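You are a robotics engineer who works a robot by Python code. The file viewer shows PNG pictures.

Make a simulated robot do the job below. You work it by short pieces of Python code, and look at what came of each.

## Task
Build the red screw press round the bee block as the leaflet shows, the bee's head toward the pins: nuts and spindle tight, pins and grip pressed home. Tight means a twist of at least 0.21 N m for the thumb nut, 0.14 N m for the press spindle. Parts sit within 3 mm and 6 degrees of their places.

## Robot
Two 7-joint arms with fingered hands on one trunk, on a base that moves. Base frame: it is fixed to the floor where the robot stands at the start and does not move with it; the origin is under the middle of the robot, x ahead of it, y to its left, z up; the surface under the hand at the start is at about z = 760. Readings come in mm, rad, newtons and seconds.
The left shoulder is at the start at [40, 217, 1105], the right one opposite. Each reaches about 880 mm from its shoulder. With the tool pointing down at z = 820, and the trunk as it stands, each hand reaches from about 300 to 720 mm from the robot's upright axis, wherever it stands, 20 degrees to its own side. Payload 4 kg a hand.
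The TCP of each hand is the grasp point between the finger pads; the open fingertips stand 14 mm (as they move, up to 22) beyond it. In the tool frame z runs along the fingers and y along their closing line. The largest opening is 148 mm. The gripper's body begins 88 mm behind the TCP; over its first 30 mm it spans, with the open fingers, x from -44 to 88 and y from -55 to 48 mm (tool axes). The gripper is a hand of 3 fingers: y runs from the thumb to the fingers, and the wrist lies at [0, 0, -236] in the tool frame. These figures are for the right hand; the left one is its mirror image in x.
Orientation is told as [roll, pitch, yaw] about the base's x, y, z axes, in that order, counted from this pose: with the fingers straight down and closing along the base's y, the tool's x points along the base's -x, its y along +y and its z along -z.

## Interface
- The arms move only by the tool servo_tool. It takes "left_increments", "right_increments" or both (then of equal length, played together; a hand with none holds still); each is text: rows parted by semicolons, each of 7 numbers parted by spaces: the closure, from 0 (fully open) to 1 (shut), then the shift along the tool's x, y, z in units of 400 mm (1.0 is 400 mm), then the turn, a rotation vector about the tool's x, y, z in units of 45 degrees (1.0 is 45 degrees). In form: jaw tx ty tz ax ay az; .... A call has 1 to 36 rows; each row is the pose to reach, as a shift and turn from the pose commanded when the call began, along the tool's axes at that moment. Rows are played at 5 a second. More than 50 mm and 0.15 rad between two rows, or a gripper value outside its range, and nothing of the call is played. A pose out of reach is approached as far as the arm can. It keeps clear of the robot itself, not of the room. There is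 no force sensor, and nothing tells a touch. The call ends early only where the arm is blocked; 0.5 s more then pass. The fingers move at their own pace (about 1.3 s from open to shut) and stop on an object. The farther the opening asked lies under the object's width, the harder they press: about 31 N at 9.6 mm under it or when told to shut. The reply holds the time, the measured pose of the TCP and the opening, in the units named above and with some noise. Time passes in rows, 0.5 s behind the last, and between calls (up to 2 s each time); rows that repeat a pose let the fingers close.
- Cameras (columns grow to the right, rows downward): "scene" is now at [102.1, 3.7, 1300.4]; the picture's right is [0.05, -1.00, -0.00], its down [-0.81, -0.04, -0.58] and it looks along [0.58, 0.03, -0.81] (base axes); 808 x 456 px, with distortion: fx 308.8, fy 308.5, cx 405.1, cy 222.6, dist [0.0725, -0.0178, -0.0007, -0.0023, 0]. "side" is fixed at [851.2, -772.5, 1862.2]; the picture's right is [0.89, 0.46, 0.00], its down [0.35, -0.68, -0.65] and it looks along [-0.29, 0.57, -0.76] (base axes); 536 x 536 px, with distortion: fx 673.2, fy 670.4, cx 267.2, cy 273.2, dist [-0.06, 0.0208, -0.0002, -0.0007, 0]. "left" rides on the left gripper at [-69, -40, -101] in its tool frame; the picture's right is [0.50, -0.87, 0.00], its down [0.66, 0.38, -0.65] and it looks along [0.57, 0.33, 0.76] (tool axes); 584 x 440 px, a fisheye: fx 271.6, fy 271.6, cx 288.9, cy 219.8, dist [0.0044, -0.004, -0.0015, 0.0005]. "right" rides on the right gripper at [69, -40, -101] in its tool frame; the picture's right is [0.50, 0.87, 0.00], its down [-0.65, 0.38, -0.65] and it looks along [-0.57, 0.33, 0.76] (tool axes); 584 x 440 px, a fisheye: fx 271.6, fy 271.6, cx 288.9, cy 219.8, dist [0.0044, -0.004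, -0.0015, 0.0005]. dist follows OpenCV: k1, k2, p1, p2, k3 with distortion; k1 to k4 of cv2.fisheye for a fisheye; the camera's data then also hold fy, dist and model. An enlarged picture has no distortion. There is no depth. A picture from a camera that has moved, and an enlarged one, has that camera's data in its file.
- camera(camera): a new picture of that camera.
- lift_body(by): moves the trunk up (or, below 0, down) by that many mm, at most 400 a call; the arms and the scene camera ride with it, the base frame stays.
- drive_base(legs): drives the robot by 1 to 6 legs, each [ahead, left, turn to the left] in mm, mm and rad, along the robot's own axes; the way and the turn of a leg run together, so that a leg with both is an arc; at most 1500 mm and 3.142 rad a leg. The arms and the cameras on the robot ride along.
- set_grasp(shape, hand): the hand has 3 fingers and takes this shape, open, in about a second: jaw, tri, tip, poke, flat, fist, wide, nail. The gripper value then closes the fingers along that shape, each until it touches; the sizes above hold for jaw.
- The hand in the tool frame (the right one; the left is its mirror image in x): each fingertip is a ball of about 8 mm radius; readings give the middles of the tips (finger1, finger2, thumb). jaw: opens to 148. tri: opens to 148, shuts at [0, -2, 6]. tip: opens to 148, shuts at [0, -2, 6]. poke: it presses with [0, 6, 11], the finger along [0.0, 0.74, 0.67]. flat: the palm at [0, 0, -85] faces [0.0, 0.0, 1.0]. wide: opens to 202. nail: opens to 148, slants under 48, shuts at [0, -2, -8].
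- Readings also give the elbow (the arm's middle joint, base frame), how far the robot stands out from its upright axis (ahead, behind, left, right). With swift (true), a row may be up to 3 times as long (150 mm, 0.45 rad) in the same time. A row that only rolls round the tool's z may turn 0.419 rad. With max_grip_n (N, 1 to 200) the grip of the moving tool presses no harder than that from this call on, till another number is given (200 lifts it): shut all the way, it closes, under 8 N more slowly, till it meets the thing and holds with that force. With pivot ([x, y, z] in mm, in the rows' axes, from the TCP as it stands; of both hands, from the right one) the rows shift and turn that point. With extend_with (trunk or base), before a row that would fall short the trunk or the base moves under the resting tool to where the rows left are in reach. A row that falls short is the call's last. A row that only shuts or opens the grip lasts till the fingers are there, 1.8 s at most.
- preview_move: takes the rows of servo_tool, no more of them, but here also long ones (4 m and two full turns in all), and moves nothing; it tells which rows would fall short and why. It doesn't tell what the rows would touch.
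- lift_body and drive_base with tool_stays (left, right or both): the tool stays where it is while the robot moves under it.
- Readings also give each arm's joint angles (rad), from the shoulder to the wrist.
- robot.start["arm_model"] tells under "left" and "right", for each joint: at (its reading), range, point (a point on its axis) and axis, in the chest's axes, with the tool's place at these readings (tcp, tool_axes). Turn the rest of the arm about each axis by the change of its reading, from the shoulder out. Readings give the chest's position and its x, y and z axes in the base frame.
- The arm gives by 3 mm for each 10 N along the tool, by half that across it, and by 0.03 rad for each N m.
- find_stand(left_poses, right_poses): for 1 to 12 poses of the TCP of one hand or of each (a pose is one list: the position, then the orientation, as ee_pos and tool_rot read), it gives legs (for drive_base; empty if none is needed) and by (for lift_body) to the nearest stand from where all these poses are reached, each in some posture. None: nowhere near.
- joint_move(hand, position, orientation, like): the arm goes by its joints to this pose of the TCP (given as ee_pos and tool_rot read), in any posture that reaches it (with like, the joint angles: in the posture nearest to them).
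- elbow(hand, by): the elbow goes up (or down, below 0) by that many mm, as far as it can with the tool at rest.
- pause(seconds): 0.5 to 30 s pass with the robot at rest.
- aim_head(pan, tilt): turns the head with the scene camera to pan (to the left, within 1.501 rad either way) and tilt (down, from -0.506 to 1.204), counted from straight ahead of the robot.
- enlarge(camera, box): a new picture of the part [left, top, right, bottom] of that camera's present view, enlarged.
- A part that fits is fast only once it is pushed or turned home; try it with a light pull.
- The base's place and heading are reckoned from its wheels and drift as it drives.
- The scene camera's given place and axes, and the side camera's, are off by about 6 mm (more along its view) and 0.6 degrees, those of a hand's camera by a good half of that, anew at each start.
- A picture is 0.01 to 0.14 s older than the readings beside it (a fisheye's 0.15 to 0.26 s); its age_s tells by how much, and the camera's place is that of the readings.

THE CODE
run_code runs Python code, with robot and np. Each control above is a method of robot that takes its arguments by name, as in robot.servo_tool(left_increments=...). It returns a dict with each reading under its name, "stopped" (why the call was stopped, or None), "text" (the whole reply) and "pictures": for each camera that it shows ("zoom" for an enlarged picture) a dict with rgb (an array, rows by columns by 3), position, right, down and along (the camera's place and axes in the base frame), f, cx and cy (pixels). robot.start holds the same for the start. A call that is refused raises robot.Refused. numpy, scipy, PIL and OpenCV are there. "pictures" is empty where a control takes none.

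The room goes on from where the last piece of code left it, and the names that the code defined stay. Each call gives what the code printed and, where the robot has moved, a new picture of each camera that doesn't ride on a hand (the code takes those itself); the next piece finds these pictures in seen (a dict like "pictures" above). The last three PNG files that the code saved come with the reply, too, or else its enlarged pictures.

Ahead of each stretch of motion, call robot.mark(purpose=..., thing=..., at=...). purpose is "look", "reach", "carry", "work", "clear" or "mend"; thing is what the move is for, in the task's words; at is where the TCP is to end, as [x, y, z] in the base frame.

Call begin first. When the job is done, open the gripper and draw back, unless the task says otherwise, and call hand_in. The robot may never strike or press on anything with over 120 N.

Request:
begin()

```text
The code runs in /workdir/runs/start0.
clock: 0.0
left_ee_pos: [503.5, 202.4, 1145.3]
left_tool_rot: [0.0, 0.0, 0.0]
left_grip_width: 148.1
left_shape: jaw
left_fingertips: [[-71.7, 40.7, 5.8], [71.0, 41.8, 6.5], [-0.6, -81.7, 5.5]]
left_joint angles: [2.239, 0.553, -1.791, 1.389, -1.868, 2.274, -1.557]
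left_elbow: [300.1, 382.7, 1303.4]
right_ee_pos: [414.1, -182.2, 1053.3]
right_tool_rot: [-0.002, 0.002, 0.0]
right_grip_width: 148.2
right_shape: jaw
right_fingertips: [[71.1, 41.4, 6.5], [-70.9, 41.6, 5.9], [0.7, -82.2, 6.0]]
right_joint angles: [1.869, 0.705, -1.335, 1.96, -2.08, 2.381, 2.016]
right_elbow: [320.7, -432.7, 1199.5]
trunk travel left (down, up): [-275.0, 231.0]
robot x, y, heading: [1.2, 1.8, 0.001]
stands out: [598.0, 276.0, 458.0, 501.0]
chest position: [4.3, 0.2, 1103.9]
chest axes: [[1.0, 0.0, -0.0045], [0.0, 1.0, 0.0001], [0.0045, -0.0001, 1.0]]
head pan, tilt: [0.051, 0.946]
at 0 s; pictures: scene, side
```

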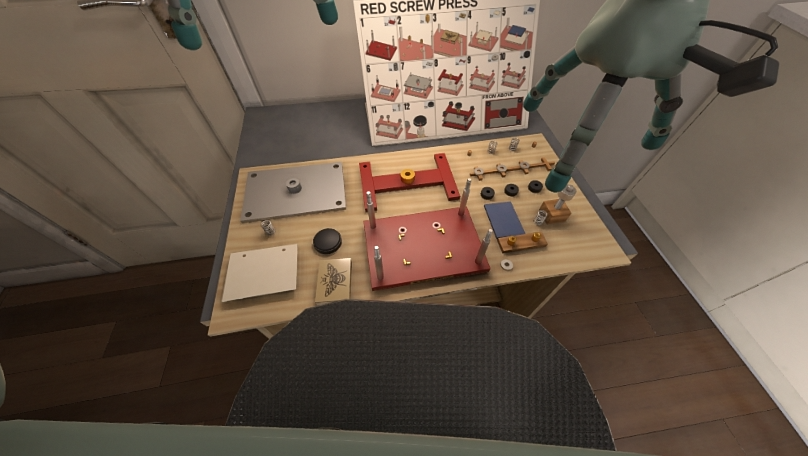

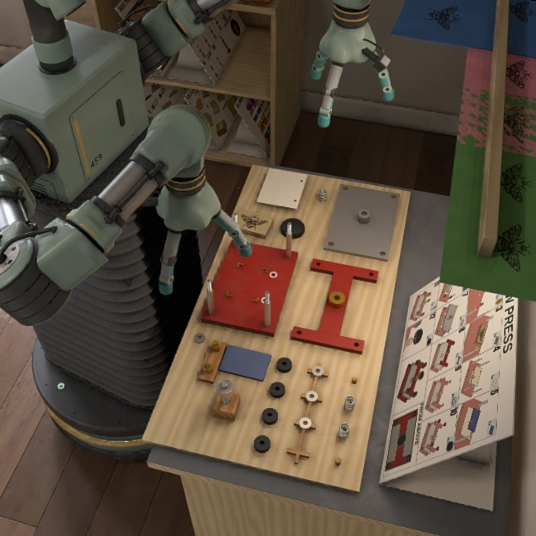

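```python
from PIL import Image
import os
print(os.getcwd())
def save(p, name, scale=1):
    im = Image.fromarray(np.asarray(p['rgb']).astype(np.uint8))
    if scale!=1: im = im.resize((int(im.width*scale), int(im.height*scale)), Image.LANCZOS)
    im.save(name)
r = robot.enlarge(camera='scene', box=[350,0,550,150])
z = r['pictures']['zoom']
print({k:(v if k!='rgb' else v.shape) for k,v in z.items()})
save(z,'leaf.png')
print(robot.start.keys())
print(robot.start['arm_model'])
```

```text
/workdir/runs/start0
{'position': array([ 102.1,    3.7, 1300.4]), 'right': array([ 5.020e-02, -9.987e-01, -3.000e-04]), 'down': array([-0.8123, -0.0406, -0.5818]), 'along': array([ 0.581 ,  0.0295, -0.8134]), 'f': 974.7, 'cx': 264.8, 'cy': 680.7, 'age_s': 0.034, 'rgb': (455, 808, 3)}
dict_keys(['stopped', 'text', 'clock', 'left_ee_pos', 'left_tool_rot', 'left_grip_width', 'left_shape', 'left_fingertips', 'left_joint angles', 'left_elbow', 'right_ee_pos', 'right_tool_rot', 'right_grip_width', 'right_shape', 'right_fingertips', 'right_joint angles', 'right_elbow', 'trunk travel left (down, up)', 'robot x, y, heading', 'stands out', 'chest position', 'chest axes', 'head pan, tilt', 'pictures', 'arm_model'])
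{'left': {'at': [2.23926, 0.55275, -1.79141, 1.38911, -1.8668, 2.27486, -1.55736], 'range': [[-1.15192, 2.96706], [-0.40143, 2.56563], [-2.56563, 2.56563], [0.03491, 2.51327], [-2.86234, 2.86234], [-2.86234, 2.86234], [-3.00197, 3.00197]], 'point': [[35.1, 146.5, 1.0], [35.1, 216.7, 1.0], [108.0, 274.2, 59.1], [294.3, 383.5, 199.1], [368.7, 339.3, 235.5], [491.2, 202.9, 281.1], [491.7, 202.9, 226.1]], 'axis': [[0.0, -1.0, 0.0001], [-0.6232, 0.0001, 0.7821], [-0.6656, -0.525, -0.5304], [0.5183, 0.1862, -0.8347], [-0.6484, 0.722, -0.2416], [0.0067, 0.866, 0.4999], [-0.0094, 0.0004, 1.0]], 'slides': [False, False, False, False, False, False, False], 'tcp': [493.4, 202.9, 45.4], 'tool_axes': [[-1.0, -0.0003, -0.0094], [-0.0003, 1.0, -0.0004], [0.0094, -0.0004, -1.0]]}, 'right': {'at': [1.8696, 0.70459, -1.33448, 1.95966, -2.08096, 2.38028, 2.01533], 'range': [[-1.15192, 2.96706], [-0.40143, 2.56563], [-2.56563, 2.56563], [0.03491, 2.51327], [-2.86234, 2.86234], [-2.86234, 2.86234], [-3.00197, 3.00197]], 'point': [[35.1, -146.3, 1.0], [35.1, -216.4, 1.0], [114.7, -287.4, 25.9], [316.6, -430.8, 96.5], [362.0, -357.6, 133.7], [402.8, -181.7, 189.3], [403.2, -181.7, 134.3]], 'axis': [[0.0, -1.0, 0.0001], [0.2986, -0.0001, -0.9544], [0.7271, -0.6477, 0.2276], [-0.4351, -0.1783, 0.8825], [0.2157, 0.931, 0.2945], [-0.3687, 0.7818, -0.5029], [0.0077, 0.0001, -1.0]], 'slides': [False, False, False, False, False, False, False], 'tcp': [404.6, -181.7, -46.4], 'tool_axes': [[-1.0, -0.0003, -0.0078], [-0.0003, 1.0, 0.0001], [0.0077, 0.0001, -1.0]]}}
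at 0 s; pictures: leaf.png
```

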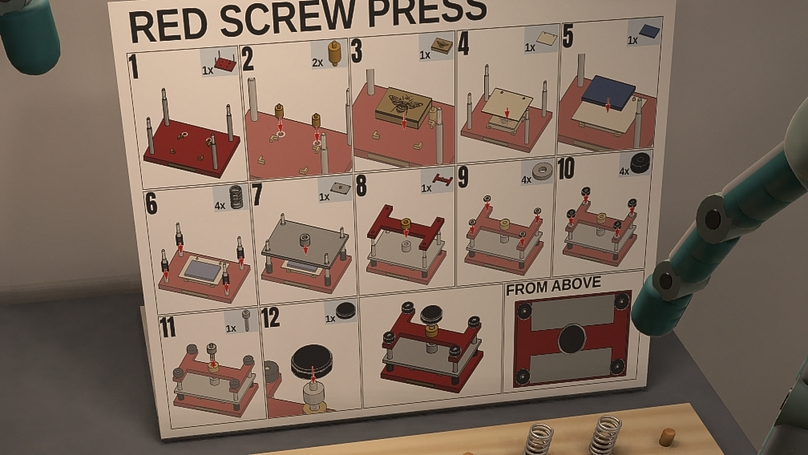

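```python
def zoom(cam, box, name=None):
    r = robot.enlarge(camera=cam, box=box)
    z = r['pictures']['zoom']
    if name: save(z,name)
    return z
zoom('scene',[358,10,458,66],'l1.png')
zoom('scene',[440,0,540,56],'l2.png')
zoom('scene',[360,52,460,108],'l3.png')
```

```text
at 0 s; pictures: l1.png, l2.png, l3.png
```

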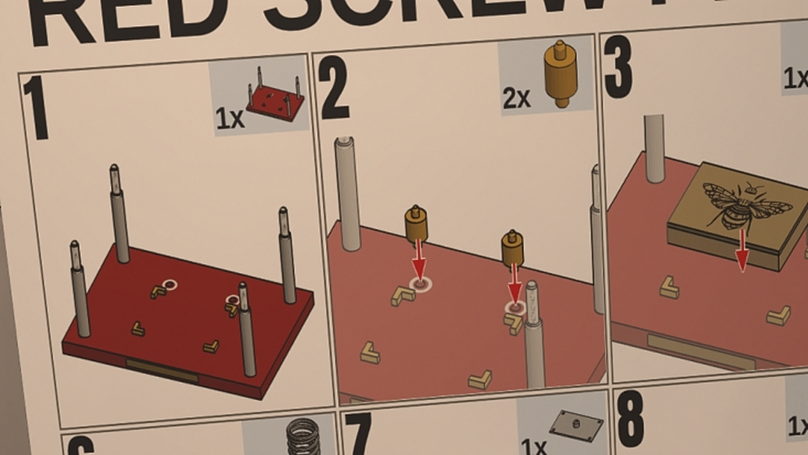

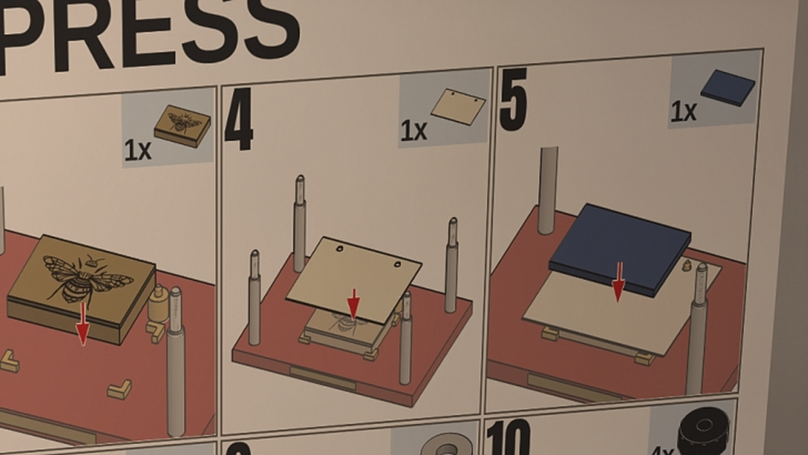

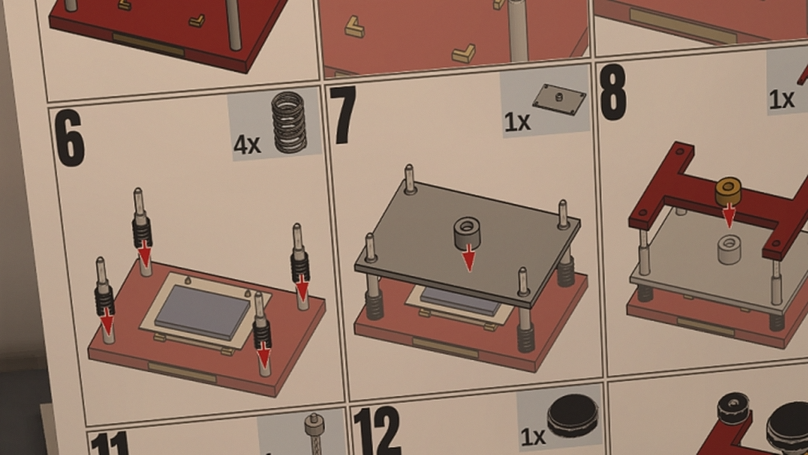

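```python
zoom('scene',[440,45,540,101],'l4.png')
zoom('scene',[365,92,465,148],'l5.png')
zoom('scene',[440,85,540,141],'l6.png')
```

```text
at 0 s; pictures: l4.png, l5.png, l6.png
```

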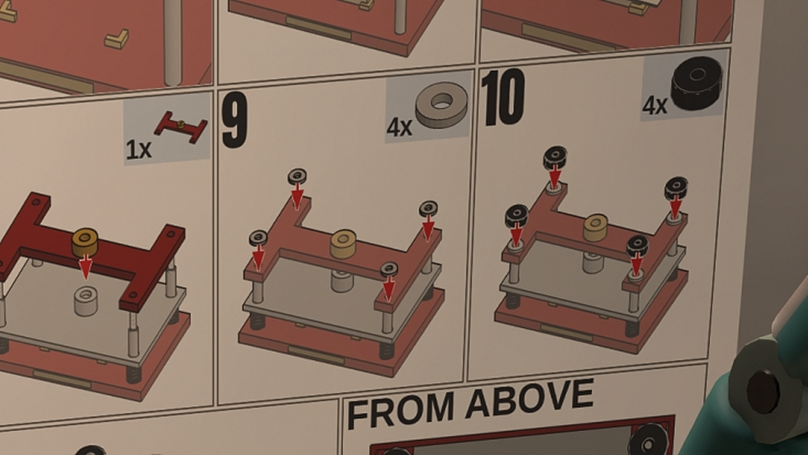

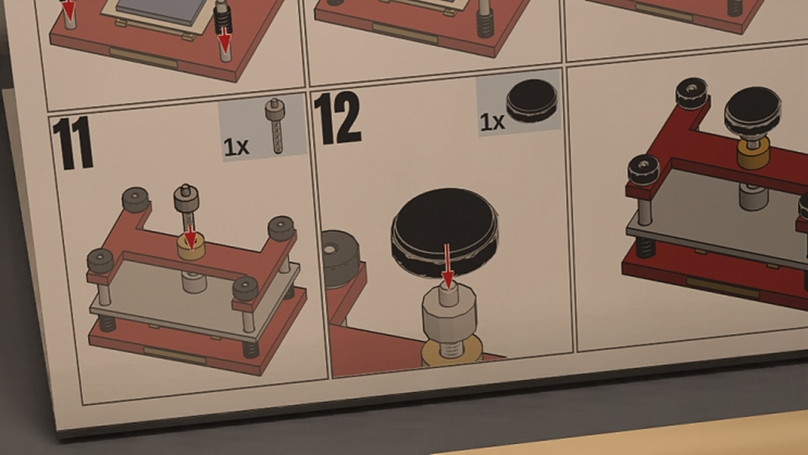

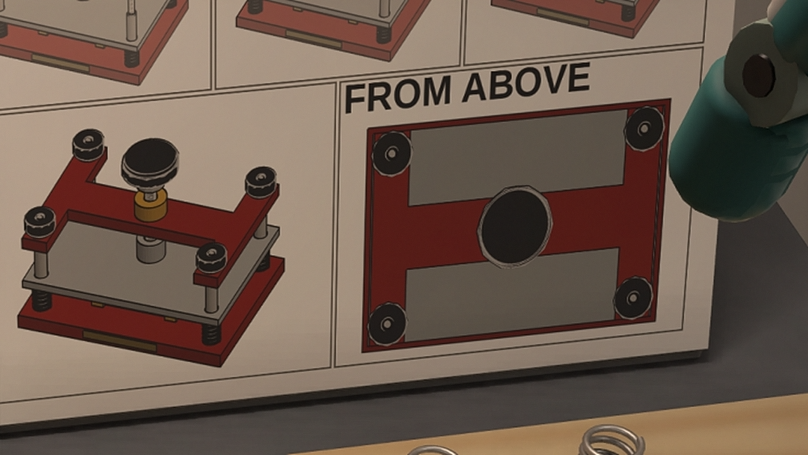

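```python
zoom('scene',[210,150,410,320],'p1.png')
zoom('scene',[350,140,510,300],'p2.png')
zoom('scene',[450,130,620,280],'p3.png')
```

```text
at 0 s; pictures: p1.png, p2.png, p3.png
```

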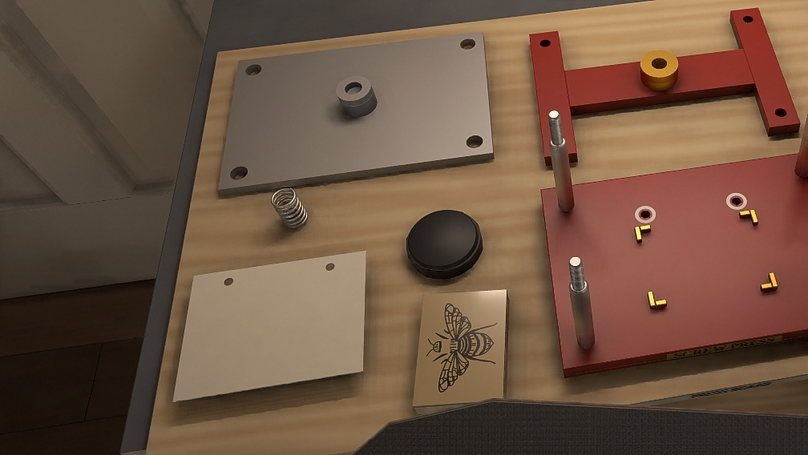

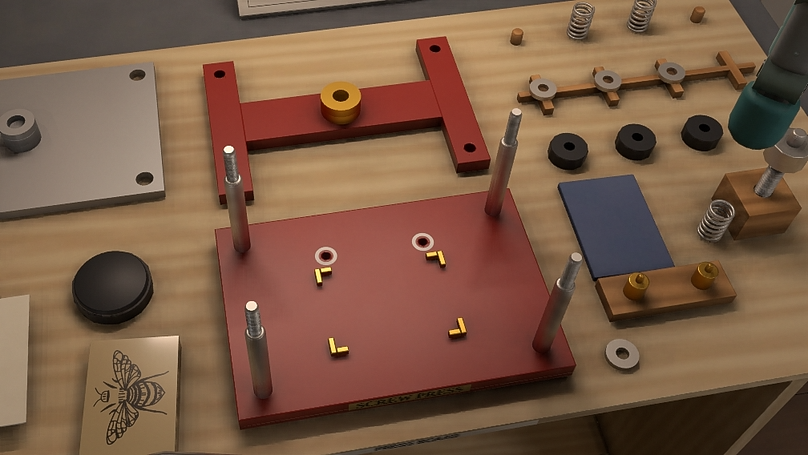

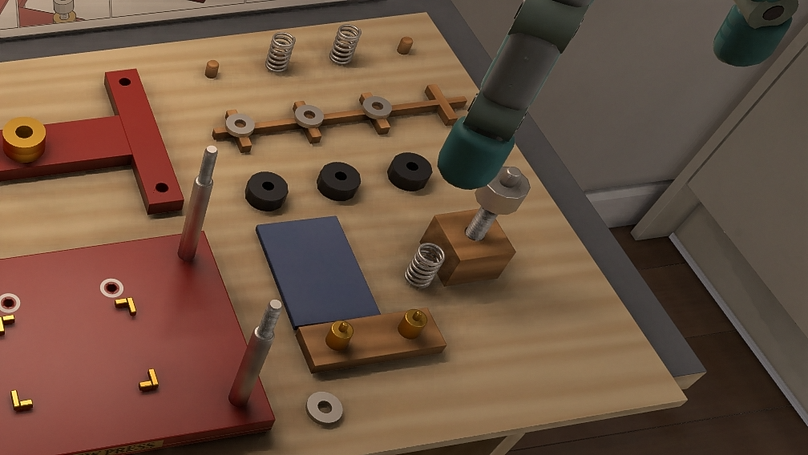

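```python
zoom('side',[230,160,420,290],'s1.png')
zoom('side',[185,235,385,365],'s2.png')
zoom('side',[180,330,380,480],'s3.png')
```

```text
at 0 s; pictures: s1.png, s2.png, s3.png
```

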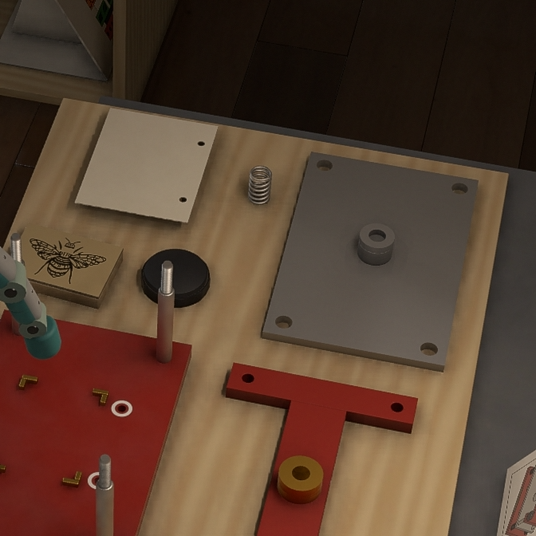

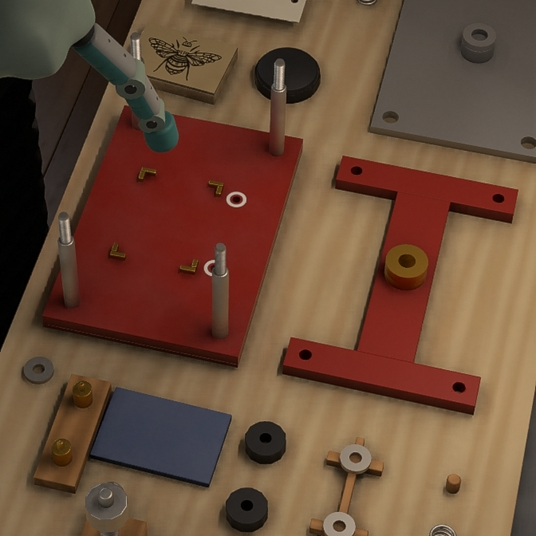

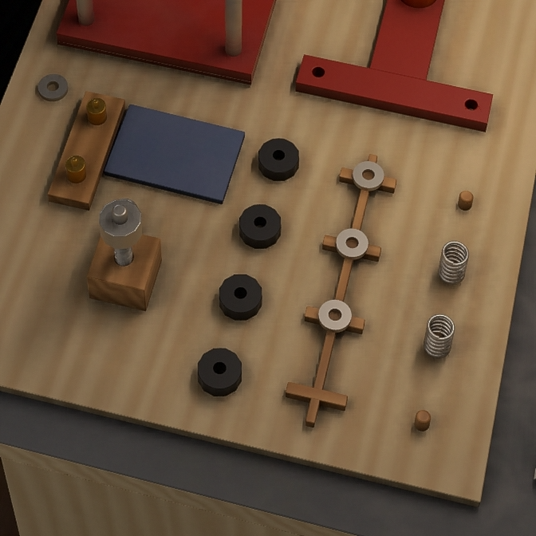

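```python
rl = robot.camera(camera='left'); rr = robot.camera(camera='right')
print(rl['text']); 
pl = rl['pictures']['left']; pr = rr['pictures']['right']
print({k:(v if k!='rgb' else v.shape) for k,v in pl.items()})
print({k:(v if k!='rgb' else v.shape) for k,v in pr.items()})
print({k:(v if k!='rgb' else v.shape) for k,v in robot.start['pictures']['scene'].items()})
print({k:(v if k!='rgb' else v.shape) for k,v in robot.start['pictures']['side'].items()})
save(pl,'hl.png',2); save(pr,'hr.png',2)
```

```text
taken
{'position': array([ 572.1,  164. , 1244. ]), 'right': array([-0.4998, -0.8661,  0.    ]), 'down': array([-0.6558,  0.3785,  0.6531]), 'along': array([-0.5657,  0.3264, -0.7573]), 'f': 271.6, 'cx': 288.9, 'cy': 219.8, 'fy': 271.6, 'dist': array([ 0.0044, -0.004 , -0.0015,  0.0005]), 'model': 'fisheye', 'age_s': 0.233, 'rgb': (440, 584, 3)}
{'position': array([ 344.6, -221.2, 1154.7]), 'right': array([-0.5015,  0.8651,  0.0015]), 'down': array([0.6542, 0.3782, 0.655 ]), 'along': array([ 0.566 ,  0.3294, -0.7557]), 'f': 271.6, 'cx': 288.9, 'cy': 219.8, 'fy': 271.6, 'dist': array([ 0.0044, -0.004 , -0.0015,  0.0005]), 'model': 'fisheye', 'age_s': 0.202, 'rgb': (440, 584, 3)}
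{'position': array([ 102.1,    3.7, 1300.4]), 'right': array([ 5.020e-02, -9.987e-01, -3.000e-04]), 'down': array([-0.8123, -0.0406, -0.5818]), 'along': array([ 0.581 ,  0.0295, -0.8134]), 'f': 308.8, 'cx': 405.1, 'cy': 222.6, 'fy': 308.5, 'dist': array([ 0.0725, -0.0178, -0.0007, -0.0023,  0.    ]), 'model': 'radial', 'age_s': 0.034, 'rgb': (456, 808, 3)}
{'position': array([ 851.2, -772.5, 1862.2]), 'right': array([0.8893, 0.4574, 0.    ]), 'down': array([ 0.3495, -0.6796, -0.645 ]), 'along': array([-0.295 ,  0.5736, -0.7642]), 'f': 673.2, 'cx': 267.2, 'cy': 273.2, 'fy': 670.4, 'dist': array([-0.06  ,  0.0208, -0.0002, -0.0007,  0.    ]), 'model': 'radial', 'age_s': 0.06, 'rgb': (536, 536, 3)}
at 0 s; pictures: hl.png, hr.png
```

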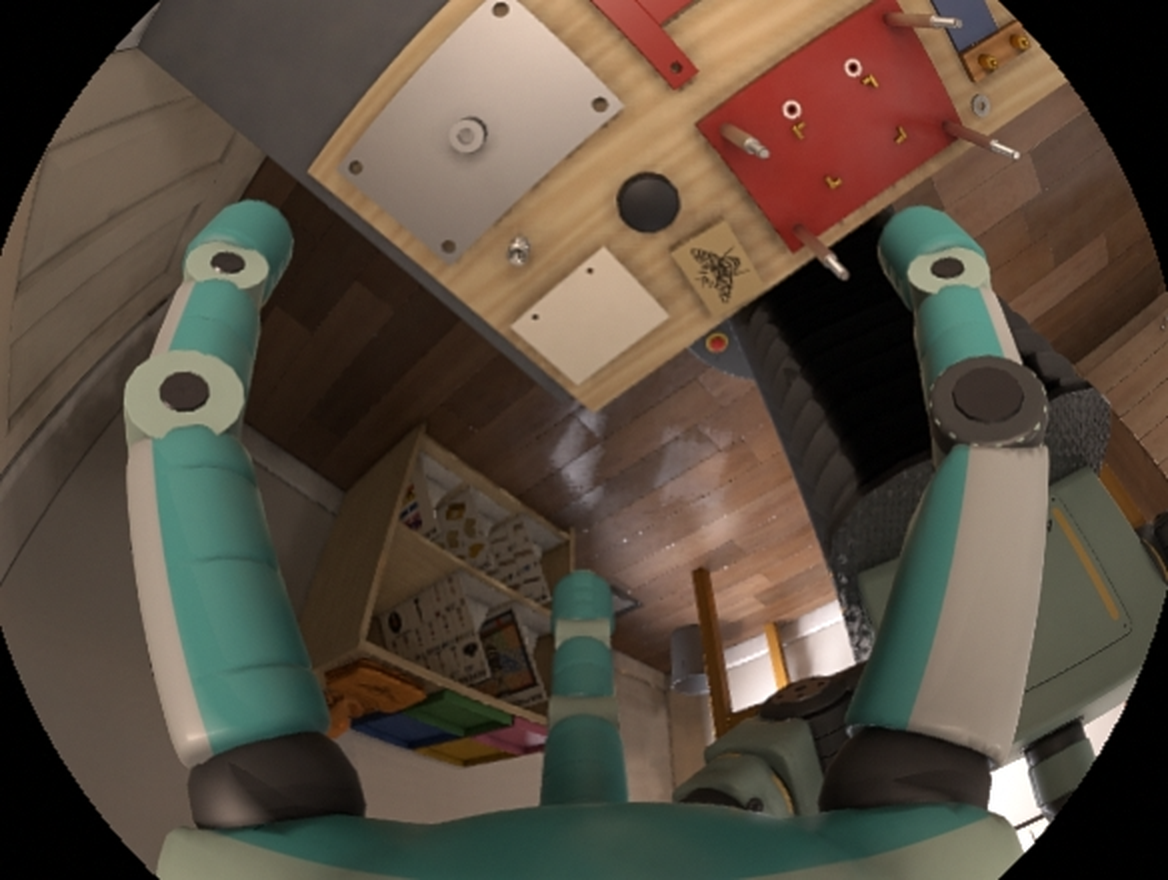

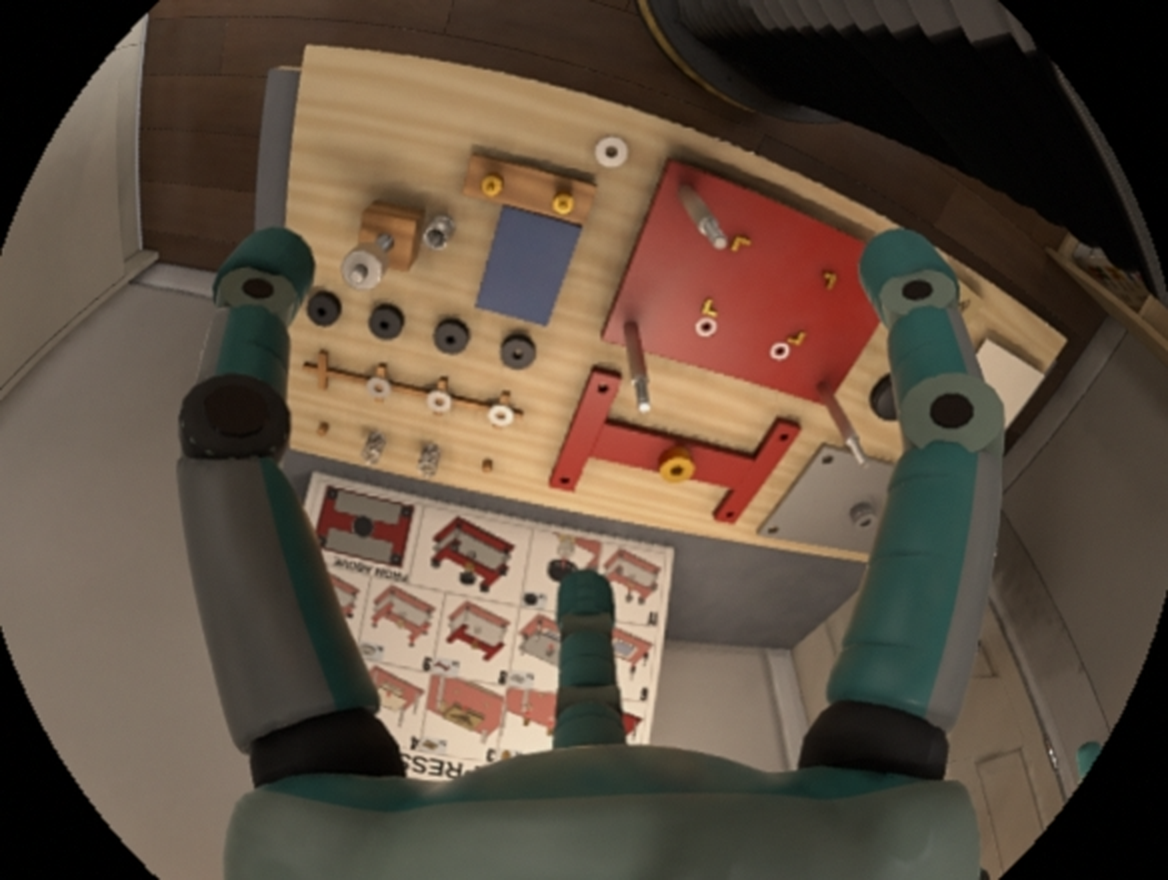

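```python
np.set_printoptions(precision=4, suppress=True, linewidth=160)
for i in range(4):
    r = robot.camera(camera='right'); p=r['pictures']['right']
    print(list(r.keys()), p['position'], p['right'], p['along'])
z = zoom('right',[140,60,330,250],'z1.png')
print({k:(v if k!='rgb' else v.shape) for k,v in z.items()})
z = zoom('right',[290,70,450,250],'z2.png')
print({k:(v if k!='rgb' else v.shape) for k,v in z.items()})
z = zoom('left',[240,70,400,210],'z3.png')
print({k:(v if k!='rgb' else v.shape) for k,v in z.items()})
print([m for m in dir(robot) if not m.startswith('_')])
```

```text
['stopped', 'text', 'taken', 'pictures'] [ 344.6 -221.2 1154.7] [-0.5015  0.8651  0.0015] [ 0.566   0.3294 -0.7557]
['stopped', 'text', 'taken', 'pictures'] [ 344.6 -221.2 1154.7] [-0.5015  0.8651  0.0015] [ 0.566   0.3294 -0.7557]
['stopped', 'text', 'taken', 'pictures'] [ 344.6 -221.2 1154.7] [-0.5015  0.8651  0.0015] [ 0.566   0.3294 -0.7557]
['stopped', 'text', 'taken', 'pictures'] [ 344.6 -221.2 1154.7] [-0.5015  0.8651  0.0015] [ 0.566   0.3294 -0.7557]
{'position': array([ 344.6, -221.2, 1154.7]), 'right': array([-0.5015,  0.8651,  0.0015]), 'down': array([0.6542, 0.3782, 0.655 ]), 'along': array([ 0.566 ,  0.3294, -0.7557]), 'f': 661.2, 'cx': 468.5, 'cy': 501.5, 'age_s': 0.202, 'rgb': (584, 584, 3)}
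{'position': array([ 344.6, -221.2, 1154.7]), 'right': array([-0.5015,  0.8651,  0.0015]), 'down': array([0.6542, 0.3782, 0.655 ]), 'along': array([ 0.566 ,  0.3294, -0.7557]), 'f': 694.3, 'cx': 23.7, 'cy': 495.8, 'age_s': 0.202, 'rgb': (584, 584, 3)}
{'position': array([ 572.1,  164. , 1244. ]), 'right': array([-0.4998, -0.8661,  0.    ]), 'down': array([-0.6558,  0.3785,  0.6531]), 'along': array([-0.5657,  0.3264, -0.7573]), 'f': 845.5, 'cx': 171.4, 'cy': 585.1, 'age_s': 0.233, 'rgb': (584, 584, 3)}
['Refused', 'start']
at 0 s; pictures: z1.png, z2.png, z3.png
```

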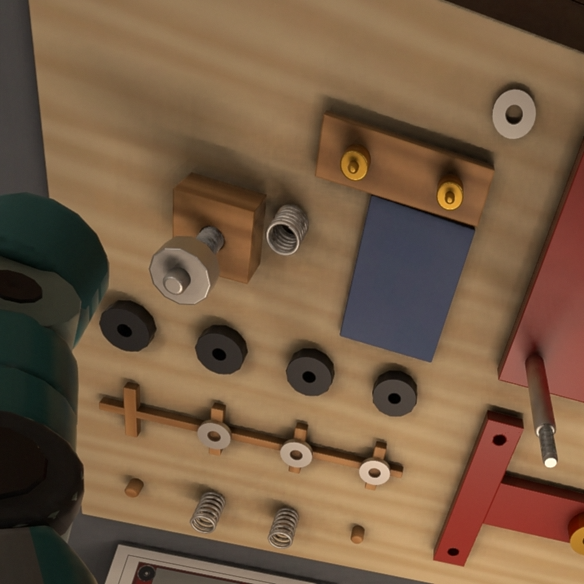

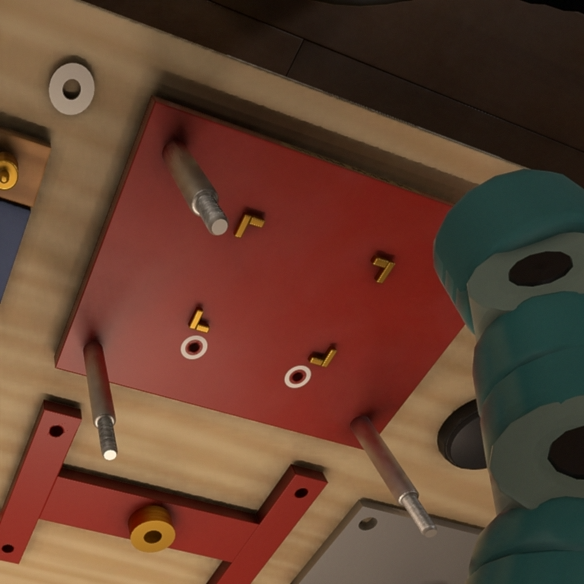

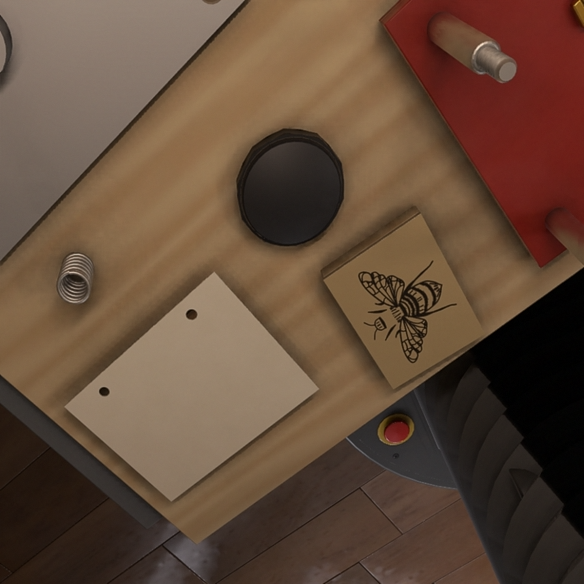

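```python
src = r'''
import numpy as np, cv2
from PIL import Image, ImageDraw
from scipy.spatial.transform import Rotation as Rot
from scipy.optimize import least_squares
from scipy import ndimage as ndi
CAL = {c:np.zeros(6) for c in ['scene','side','left','right']}
class Pic:
    def __init__(s, d, cam, shot=None):
        s.cam=cam; s.rgb=np.asarray(d['rgb']); s.p0=np.array(d['position'],float)
        R=np.array([d['right'],d['down'],d['along']],float).T
        U,_,Vt=np.linalg.svd(R); s.R0=U@Vt
        s.f=d['f']; s.fy=d.get('fy',d['f']); s.cx=d['cx']; s.cy=d['cy']
        s.model=d.get('model'); s.dist=d.get('dist'); s.shot=shot
        s.key=(cam,)+tuple(np.round(s.p0,1))
    def pose(s, cal=None):
        c=CAL[s.cam] if cal is None else cal
        p=s.p0+s.R0@c[:3]; R=s.R0@Rot.from_rotvec(c[3:]).as_matrix()
        if cal is None and s.key in SHOT:
            e=SHOT[s.key]; p=p+e[:3]; R=Rot.from_rotvec(e[3:]).as_matrix()@R
        return p,R
    def proj(s,P,pose=None):
        p,R=s.pose() if pose is None else pose
        P=np.asarray(P,float); q=(P-p)@R
        return s.projq(q)
    def projq(s,q):
        x=q[...,0]/q[...,2]; y=q[...,1]/q[...,2]
        if s.model=='fisheye':
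            r=np.hypot(q[...,0],q[...,1]); th=np.arctan2(r,q[...,2]); k=s.dist
            td=th*(1+k[0]*th**2+k[1]*th**4+k[2]*th**6+k[3]*th**8)
            x=q[...,0]/np.maximum(r,1e-9)*td; y=q[...,1]/np.maximum(r,1e-9)*td
        elif s.model=='radial':
            k1,k2,p1,p2,k3=s.dist; r2=x*x+y*y; d=1+k1*r2+k2*r2*r2+k3*r2**3
            x,y=x*d+2*p1*x*y+p2*(r2+2*x*x), y*d+p1*(r2+2*y*y)+2*p2*x*y
        return np.stack([s.f*x+s.cx,s.fy*y+s.cy],-1)
    def dirq(s,uv):
        uv=np.asarray(uv,float); x=(uv[...,0]-s.cx)/s.f; y=(uv[...,1]-s.cy)/s.fy
        if s.model=='fisheye':
            td=np.hypot(x,y); th=td.copy(); k=s.dist
            for i in range(10): th=td/(1+k[0]*th**2+k[1]*th**4+k[2]*th**6+k[3]*th**8)
            q=np.stack([x/np.maximum(td,1e-9)*np.sin(th),y/np.maximum(td,1e-9)*np.sin(th),np.cos(th)],-1)
            return q
        if s.model=='radial':
            k1,k2,p1,p2,k3=s.dist; x0,y0=x,y
            for i in range(20):
                r2=x*x+y*y; d=1+k1*r2+k2*r2*r2+k3*r2**3
                x,y=(x0-2*p1*x*y-p2*(r2+2*x*x))/d,(y0-p1*(r2+2*y*y)-2*p2*x*y)/d
        q=np.stack([x,y,np.ones_like(x)],-1); return q/np.linalg.norm(q,axis=-1,keepdims=True)
    def ray(s,uv):
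        p,R=s.pose(); return p, s.dirq(uv)@R.T
    def onz(s,uv,z):
        p,d=s.ray(uv); t=(z-p[2])/d[...,2]; return p+d*t[...,None]
SHOT={}
def tri(obs):
    A=np.zeros((3,3)); b=np.zeros(3); L=[]
    for pic,uv in obs:
        p,d=pic.ray(uv); M=np.eye(3)-np.outer(d,d); A+=M; b+=M@p; L.append((M,p))
    X=np.linalg.solve(A,b); return X,[round(float(np.linalg.norm(M@(X-p))),2) for M,p in L]
def ortho(pic,c,z,hx,hy=None,res=0.25):
    hy=hx if hy is None else hy
    xs=c[0]+np.arange(hx,-hx-1e-6,-res); ys=c[1]+np.arange(hy,-hy-1e-6,-res)
    X,Y=np.meshgrid(xs,ys,indexing='ij'); P=np.stack([X,Y,np.full_like(X,z)],-1)
    uv=pic.proj(P).astype(np.float32)
    return cv2.remap(pic.rgb,uv[...,0],uv[...,1],cv2.INTER_CUBIC),xs,ys
def grid(img,xs,ys,step=10,lab=20):
    im=Image.fromarray(img).convert('RGB'); d=ImageDraw.Draw(im,'RGBA'); res=xs[0]-xs[1]
    for x in np.arange(np.ceil(xs[-1]/step)*step,xs[0],step):
        v=(xs[0]-x)/res; d.line([(0,v),(im.width,v)],fill=(0,255,255,70))
        if x%lab==0: d.text((1,v-5),'%d'%x,fill=(255,255,0,255))
    for y in np.arange(np.ceil(ys[-1]/step)*step,ys[0],step):
        u=(ys[0]-y)/res; d.line([(u,0),(u,im.height)],fill=(0,255,255,70))
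        if y%lab==0: d.text((u-8,1),'%d'%y,fill=(255,255,0,255))
    return im
def sheet(ims,name,cols=3,size=None,labels=None):
    ims=[Image.fromarray(i) if isinstance(i,np.ndarray) else i for i in ims]
    if size: ims=[i.resize((size,int(i.height*size/i.width)),Image.LANCZOS) for i in ims]
    w=max(i.width for i in ims); h=max(i.height for i in ims); rows=(len(ims)+cols-1)//cols
    S=Image.new('RGB',(w*min(cols,len(ims)),h*rows))
    for k,i in enumerate(ims):
        S.paste(i,((k%cols)*w,(k//cols)*h))
        if labels: ImageDraw.Draw(S).text(((k%cols)*w+3,(k//cols)*h+h-12),str(labels[k]),fill=(0,255,0))
    S.save(name)
'''
open('tk.py','w').write(src); exec(src)
FULL={}
def shot(cam):
    r=robot.camera(camera=cam); FULL[cam]=Pic(r['pictures'][cam],cam); return FULL[cam]
def zbox(cam,box):
    r=robot.enlarge(camera=cam,box=[int(round(b)) for b in box]); return Pic(r['pictures']['zoom'],cam)
def look(cam,P,half):
    F=FULL[cam]; P=np.asarray(P,float); p,R=F.pose(); d=(P-p); d/=np.linalg.norm(d)
    a=np.cross(d,R[:,1]); a/=np.linalg.norm(a); b=np.cross(d,a)
    uv=F.proj(np.array([P+half*(np.cos(t)*a+np.sin(t)*b) for t in np.linspace(0,6.28,13)]))
    H,W=F.rgb.shape[:2]; lo=uv.min(0); hi=uv.max(0)
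    box=[max(0,lo[0]),max(0,lo[1]),min(W,hi[0]),min(H,hi[1])]
    return zbox(cam,box)
for c in CAL: shot(c)
A=zbox('scene',[200,120,430,340]); B=zbox('scene',[340,120,640,300])
im,xs,ys=ortho(A,[480,200],765,170,180,0.4); grid(im,xs,ys,20,20).save('o1.png')
im,xs,ys=ortho(B,[480,-130],765,170,240,0.4); grid(im,xs,ys,20,20).save('o2.png')
```

```text
at 0 s; pictures: o1.png, o2.png
```

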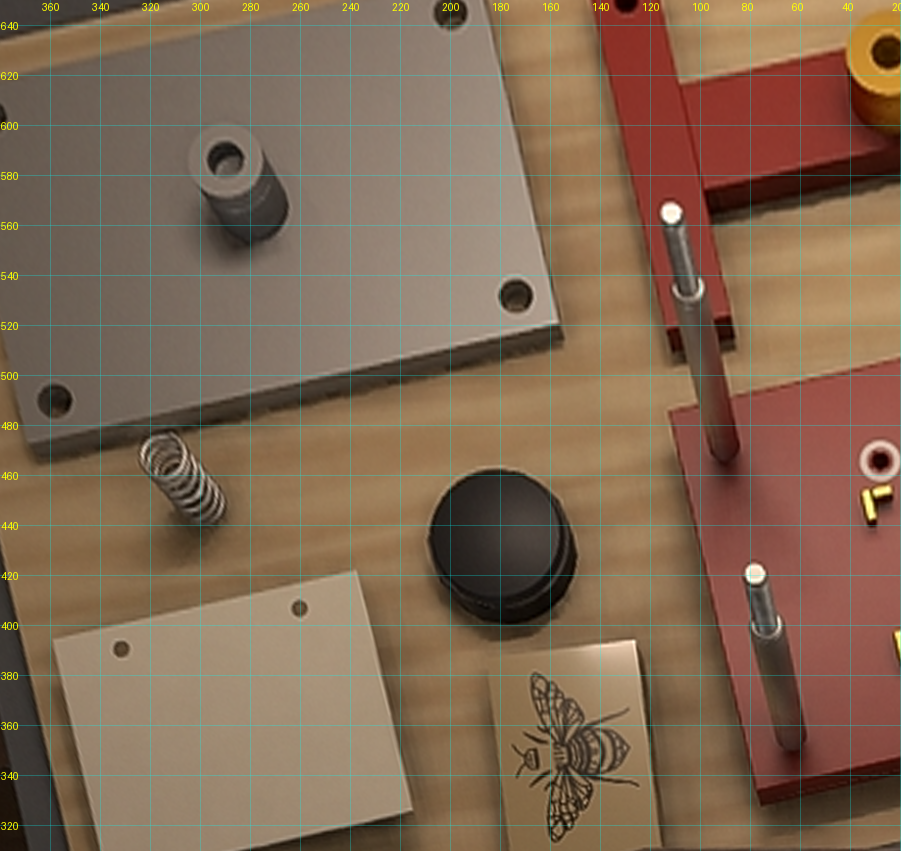

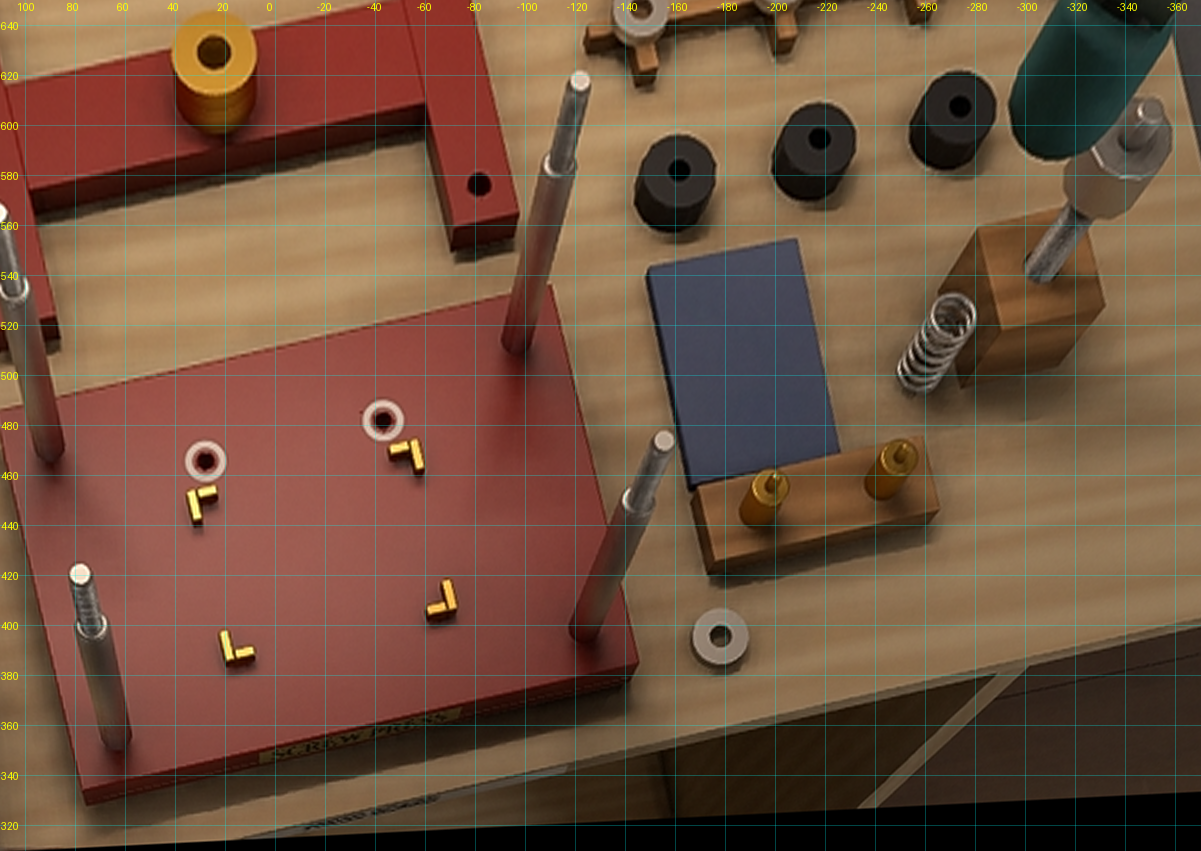

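```python
h=lambda u,v:((u-0.5)/2,(v-0.5)/2)
S,D,L,R_=FULL['scene'],FULL['side'],FULL['left'],FULL['right']
print('ringL',tri([(S,(402.5,230)),(D,(273,274)),(L,h(792,109)),(R_,h(779,351))]))
print('ringR',tri([(S,(436,225)),(L,h(853,67)),(R_,h(706,327))]))
print('washer',tri([(S,(507,264.5)),(D,(199.5,338.5)),(L,h(981,104)),(R_,h(611,152))]))
print('postFR',tri([(S,(490,231)),(D,(209.5,281)),(L,h(1016,155)),(R_,h(721,243))]))
print('postBR',tri([(S,(470,178)),(D,(267,293)),(L,h(958,22)),(R_,h(644,407))]))
print('postBL',tri([(S,(368.5,192)),(D,(289,224)),(L,h(765,154)),(R_,h(861,459))]))
print('brass',tri([(S,(407.5,174)),(D,(337,297)),(R_,h(677,465))]))
print('boss',tri([(S,(293,183.5)),(D,(363.5,213.5)),(L,h(466,135)),(R_,h(864,518))]))
```

```text
ringL (array([451.8363,  29.4536, 791.6246]), [4.86, 4.3, 4.56, 0.75])
ringR (array([468.3465, -38.6284, 788.9638]), [3.7, 3.46, 3.99])
washer (array([ 392.8328, -170.6522,  779.1117]), [6.15, 1.93, 4.63, 3.92])
postFR (array([ 388.7654, -114.0244,  892.9919]), [5.53, 2.86, 3.09, 2.96])
postBR (array([499.2519, -89.6269, 893.6055]), [4.14, 1.2, 4.07, 4.03])
postBL (array([457.595 ,  87.6721, 889.8357]), [1.75, 4.36, 2.4, 3.28])
brass (array([592.9571,  26.4146, 801.8276]), [3.41, 4.82, 2.46])
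boss (array([555.5581, 273.9442, 797.5789]), [3.29, 6.12, 5.57, 3.45])
at 0 s; pictures: none, as the robot has not moved
```

```python
src2 = r'''
def gray(img,ch=None):
    a=img.astype(np.float32)
    if ch is None: return a.mean(2)
    return a@np.array(ch,np.float32)
def find_circle(pic,P,r,search=8,pol=0,ch=None,rtol=0.25,res=None,arc=None,band=None):
    # pol=+1: brighter outside; -1: darker outside; 0: any
    P=np.array(P,float); half=r*(1+rtol)+search+2
    res=res or max(half/130,0.06)
    img,xs,ys=ortho(pic,P,P[2],half,half,res); g=np.log(gray(img,ch).clip(0,None)+15) if ch is None else gray(img,ch)/60
    g=ndi.gaussian_filter(g,1.2); gy,gx=np.gradient(g)
    n=72; t=np.linspace(0,2*np.pi,n,endpoint=False)
    if arc is not None: t=np.radians(np.linspace(arc[0],arc[1],n))
    # t: angle from base +x toward +y ; image row=-x, col=-y
    dr=-np.cos(t); dc=-np.sin(t); c0=(len(xs)-1)/2; best=(-1e9,)
    S=int(search/res)
    for rr in np.linspace(r*(1-rtol),r*(1+rtol),9 if rtol>0.02 else 1):
        acc=np.zeros((2*S+1,2*S+1),np.float32)
        for a,b in zip(dr,dc):
            i=int(round(c0+a*rr/res)); j=int(round(c0+b*rr/res))
            v=gy[i-S:i+S+1,j-S:j+S+1]*a+gx[i-S:i+S+1,j-S:j+S+1]*b
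            v=np.abs(v) if pol==0 else v*pol
            acc+=np.sign(v)*np.sqrt(np.abs(v))
        k=np.unravel_index(acc.argmax(),acc.shape)
        if acc[k]>best[0]: best=(acc[k],c0+k[0]-S,c0+k[1]-S,rr/res)
    _,ci,cj,rp=best
    for it in range(3):
        w=(band or max(0.5,0.08*r))/res; s=np.linspace(-w,w,41)
        I=ci+dr[:,None]*(rp+s); J=cj+dc[:,None]*(rp+s)
        v=ndi.map_coordinates(gy,[I,J],order=1)*dr[:,None]+ndi.map_coordinates(gx,[I,J],order=1)*dc[:,None]
        v=np.abs(v) if pol==0 else v*pol
        k=v.argmax(1); e=rp+s[k]; pi=ci+dr*e; pj=cj+dc*e; wt=np.sqrt(v.max(1).clip(0,None)); wt/=wt.mean()+1e-9
        o=least_squares(lambda q:wt*(np.hypot(pi-q[0],pj-q[1])-q[2]),[ci,cj,rp],loss='cauchy',f_scale=0.12/res)
        ci,cj,rp=o.x
    X=np.array([xs[0]-ci*res,ys[0]-cj*res,P[2]])
    im=Image.fromarray(img); d=ImageDraw.Draw(im)
    for a,b in zip(dr[::3],dc[::3]): d.point((cj+b*rp,ci+a*rp),fill=(0,255,0)); d.point((cj+b*rp+1,ci+a*rp),fill=(0,255,0))
    d.line([(cj-3,ci),(cj+3,ci)],fill=(0,255,0)); d.line([(cj,ci-3),(cj,ci+3)],fill=(0,255,0))
    return dict(X=X,r=rp*res,uv=pic.proj(X),im=im,pic=pic,rms=float(np.median(np.abs(o.fun))*res))
'''
open('tk2.py','w').write(src2); exec(src2)
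# coarse landmarks from the scene camera
def sc(x,y,z): # from map drawn at z=765 to height z
    p,_=S.pose(); X=np.array([x,y,765.]); return p+(X-p)*(z-p[2])/(765-p[2])
LM={'ringL':(sc(466,28,790),7.5,-1,'scene side left right'),
'ringR':(sc(482,-43,790),7.5,-1,'scene left right'),
'wash0':(sc(396,-178,779),3.8,1,'scene side left right'),
'postFR':(sc(474,-155,892),3.1,-1,'scene side left right'),
'postBR':(sc(618,-121,892),3.1,-1,'scene side right'),
'postBL':(sc(565,112,892),3.1,-1,'scene side left right'),
'postFL':(sc(421,78,892),3.1,-1,'scene side left'),
'brass':(sc(629,25,803),6,1,'scene side right'),
'plat1':(sc(490,358,783),6.3,1,'scene side left'),
'plat2':(sc(532,174,783),6.3,1,'scene side left right'),
'plat3':(sc(645,200,783),6.3,1,'scene side left right'),
'card1':(sc(390.5,332,790),3,1,'scene side left'),
'card2':(sc(407,260,790),3,1,'scene side left'),
'yoke1':(sc(577,-82,788),4.3,1,'scene side right'),
'yoke2':(sc(650,130,788),4.3,1,'scene side right'),
}
OB={}
ims=[];labs=[]
for n,(P,r,pol,cams) in LM.items():
    for c in cams.split():
        pic=look(c,P,25); o=find_circle(pic,P,r,search=11,pol=pol,rtol=0.15); OB[(n,c)]=o
        ims.append(o['im']); labs.append('%s %s %.2f'%(n,c,o['r']))
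sheet(ims[:28],'a.png',7,190,labs[:28]); sheet(ims[28:],'b.png',7,190,labs[28:])
```

```text
at 0 s; pictures: a.png, b.png
```

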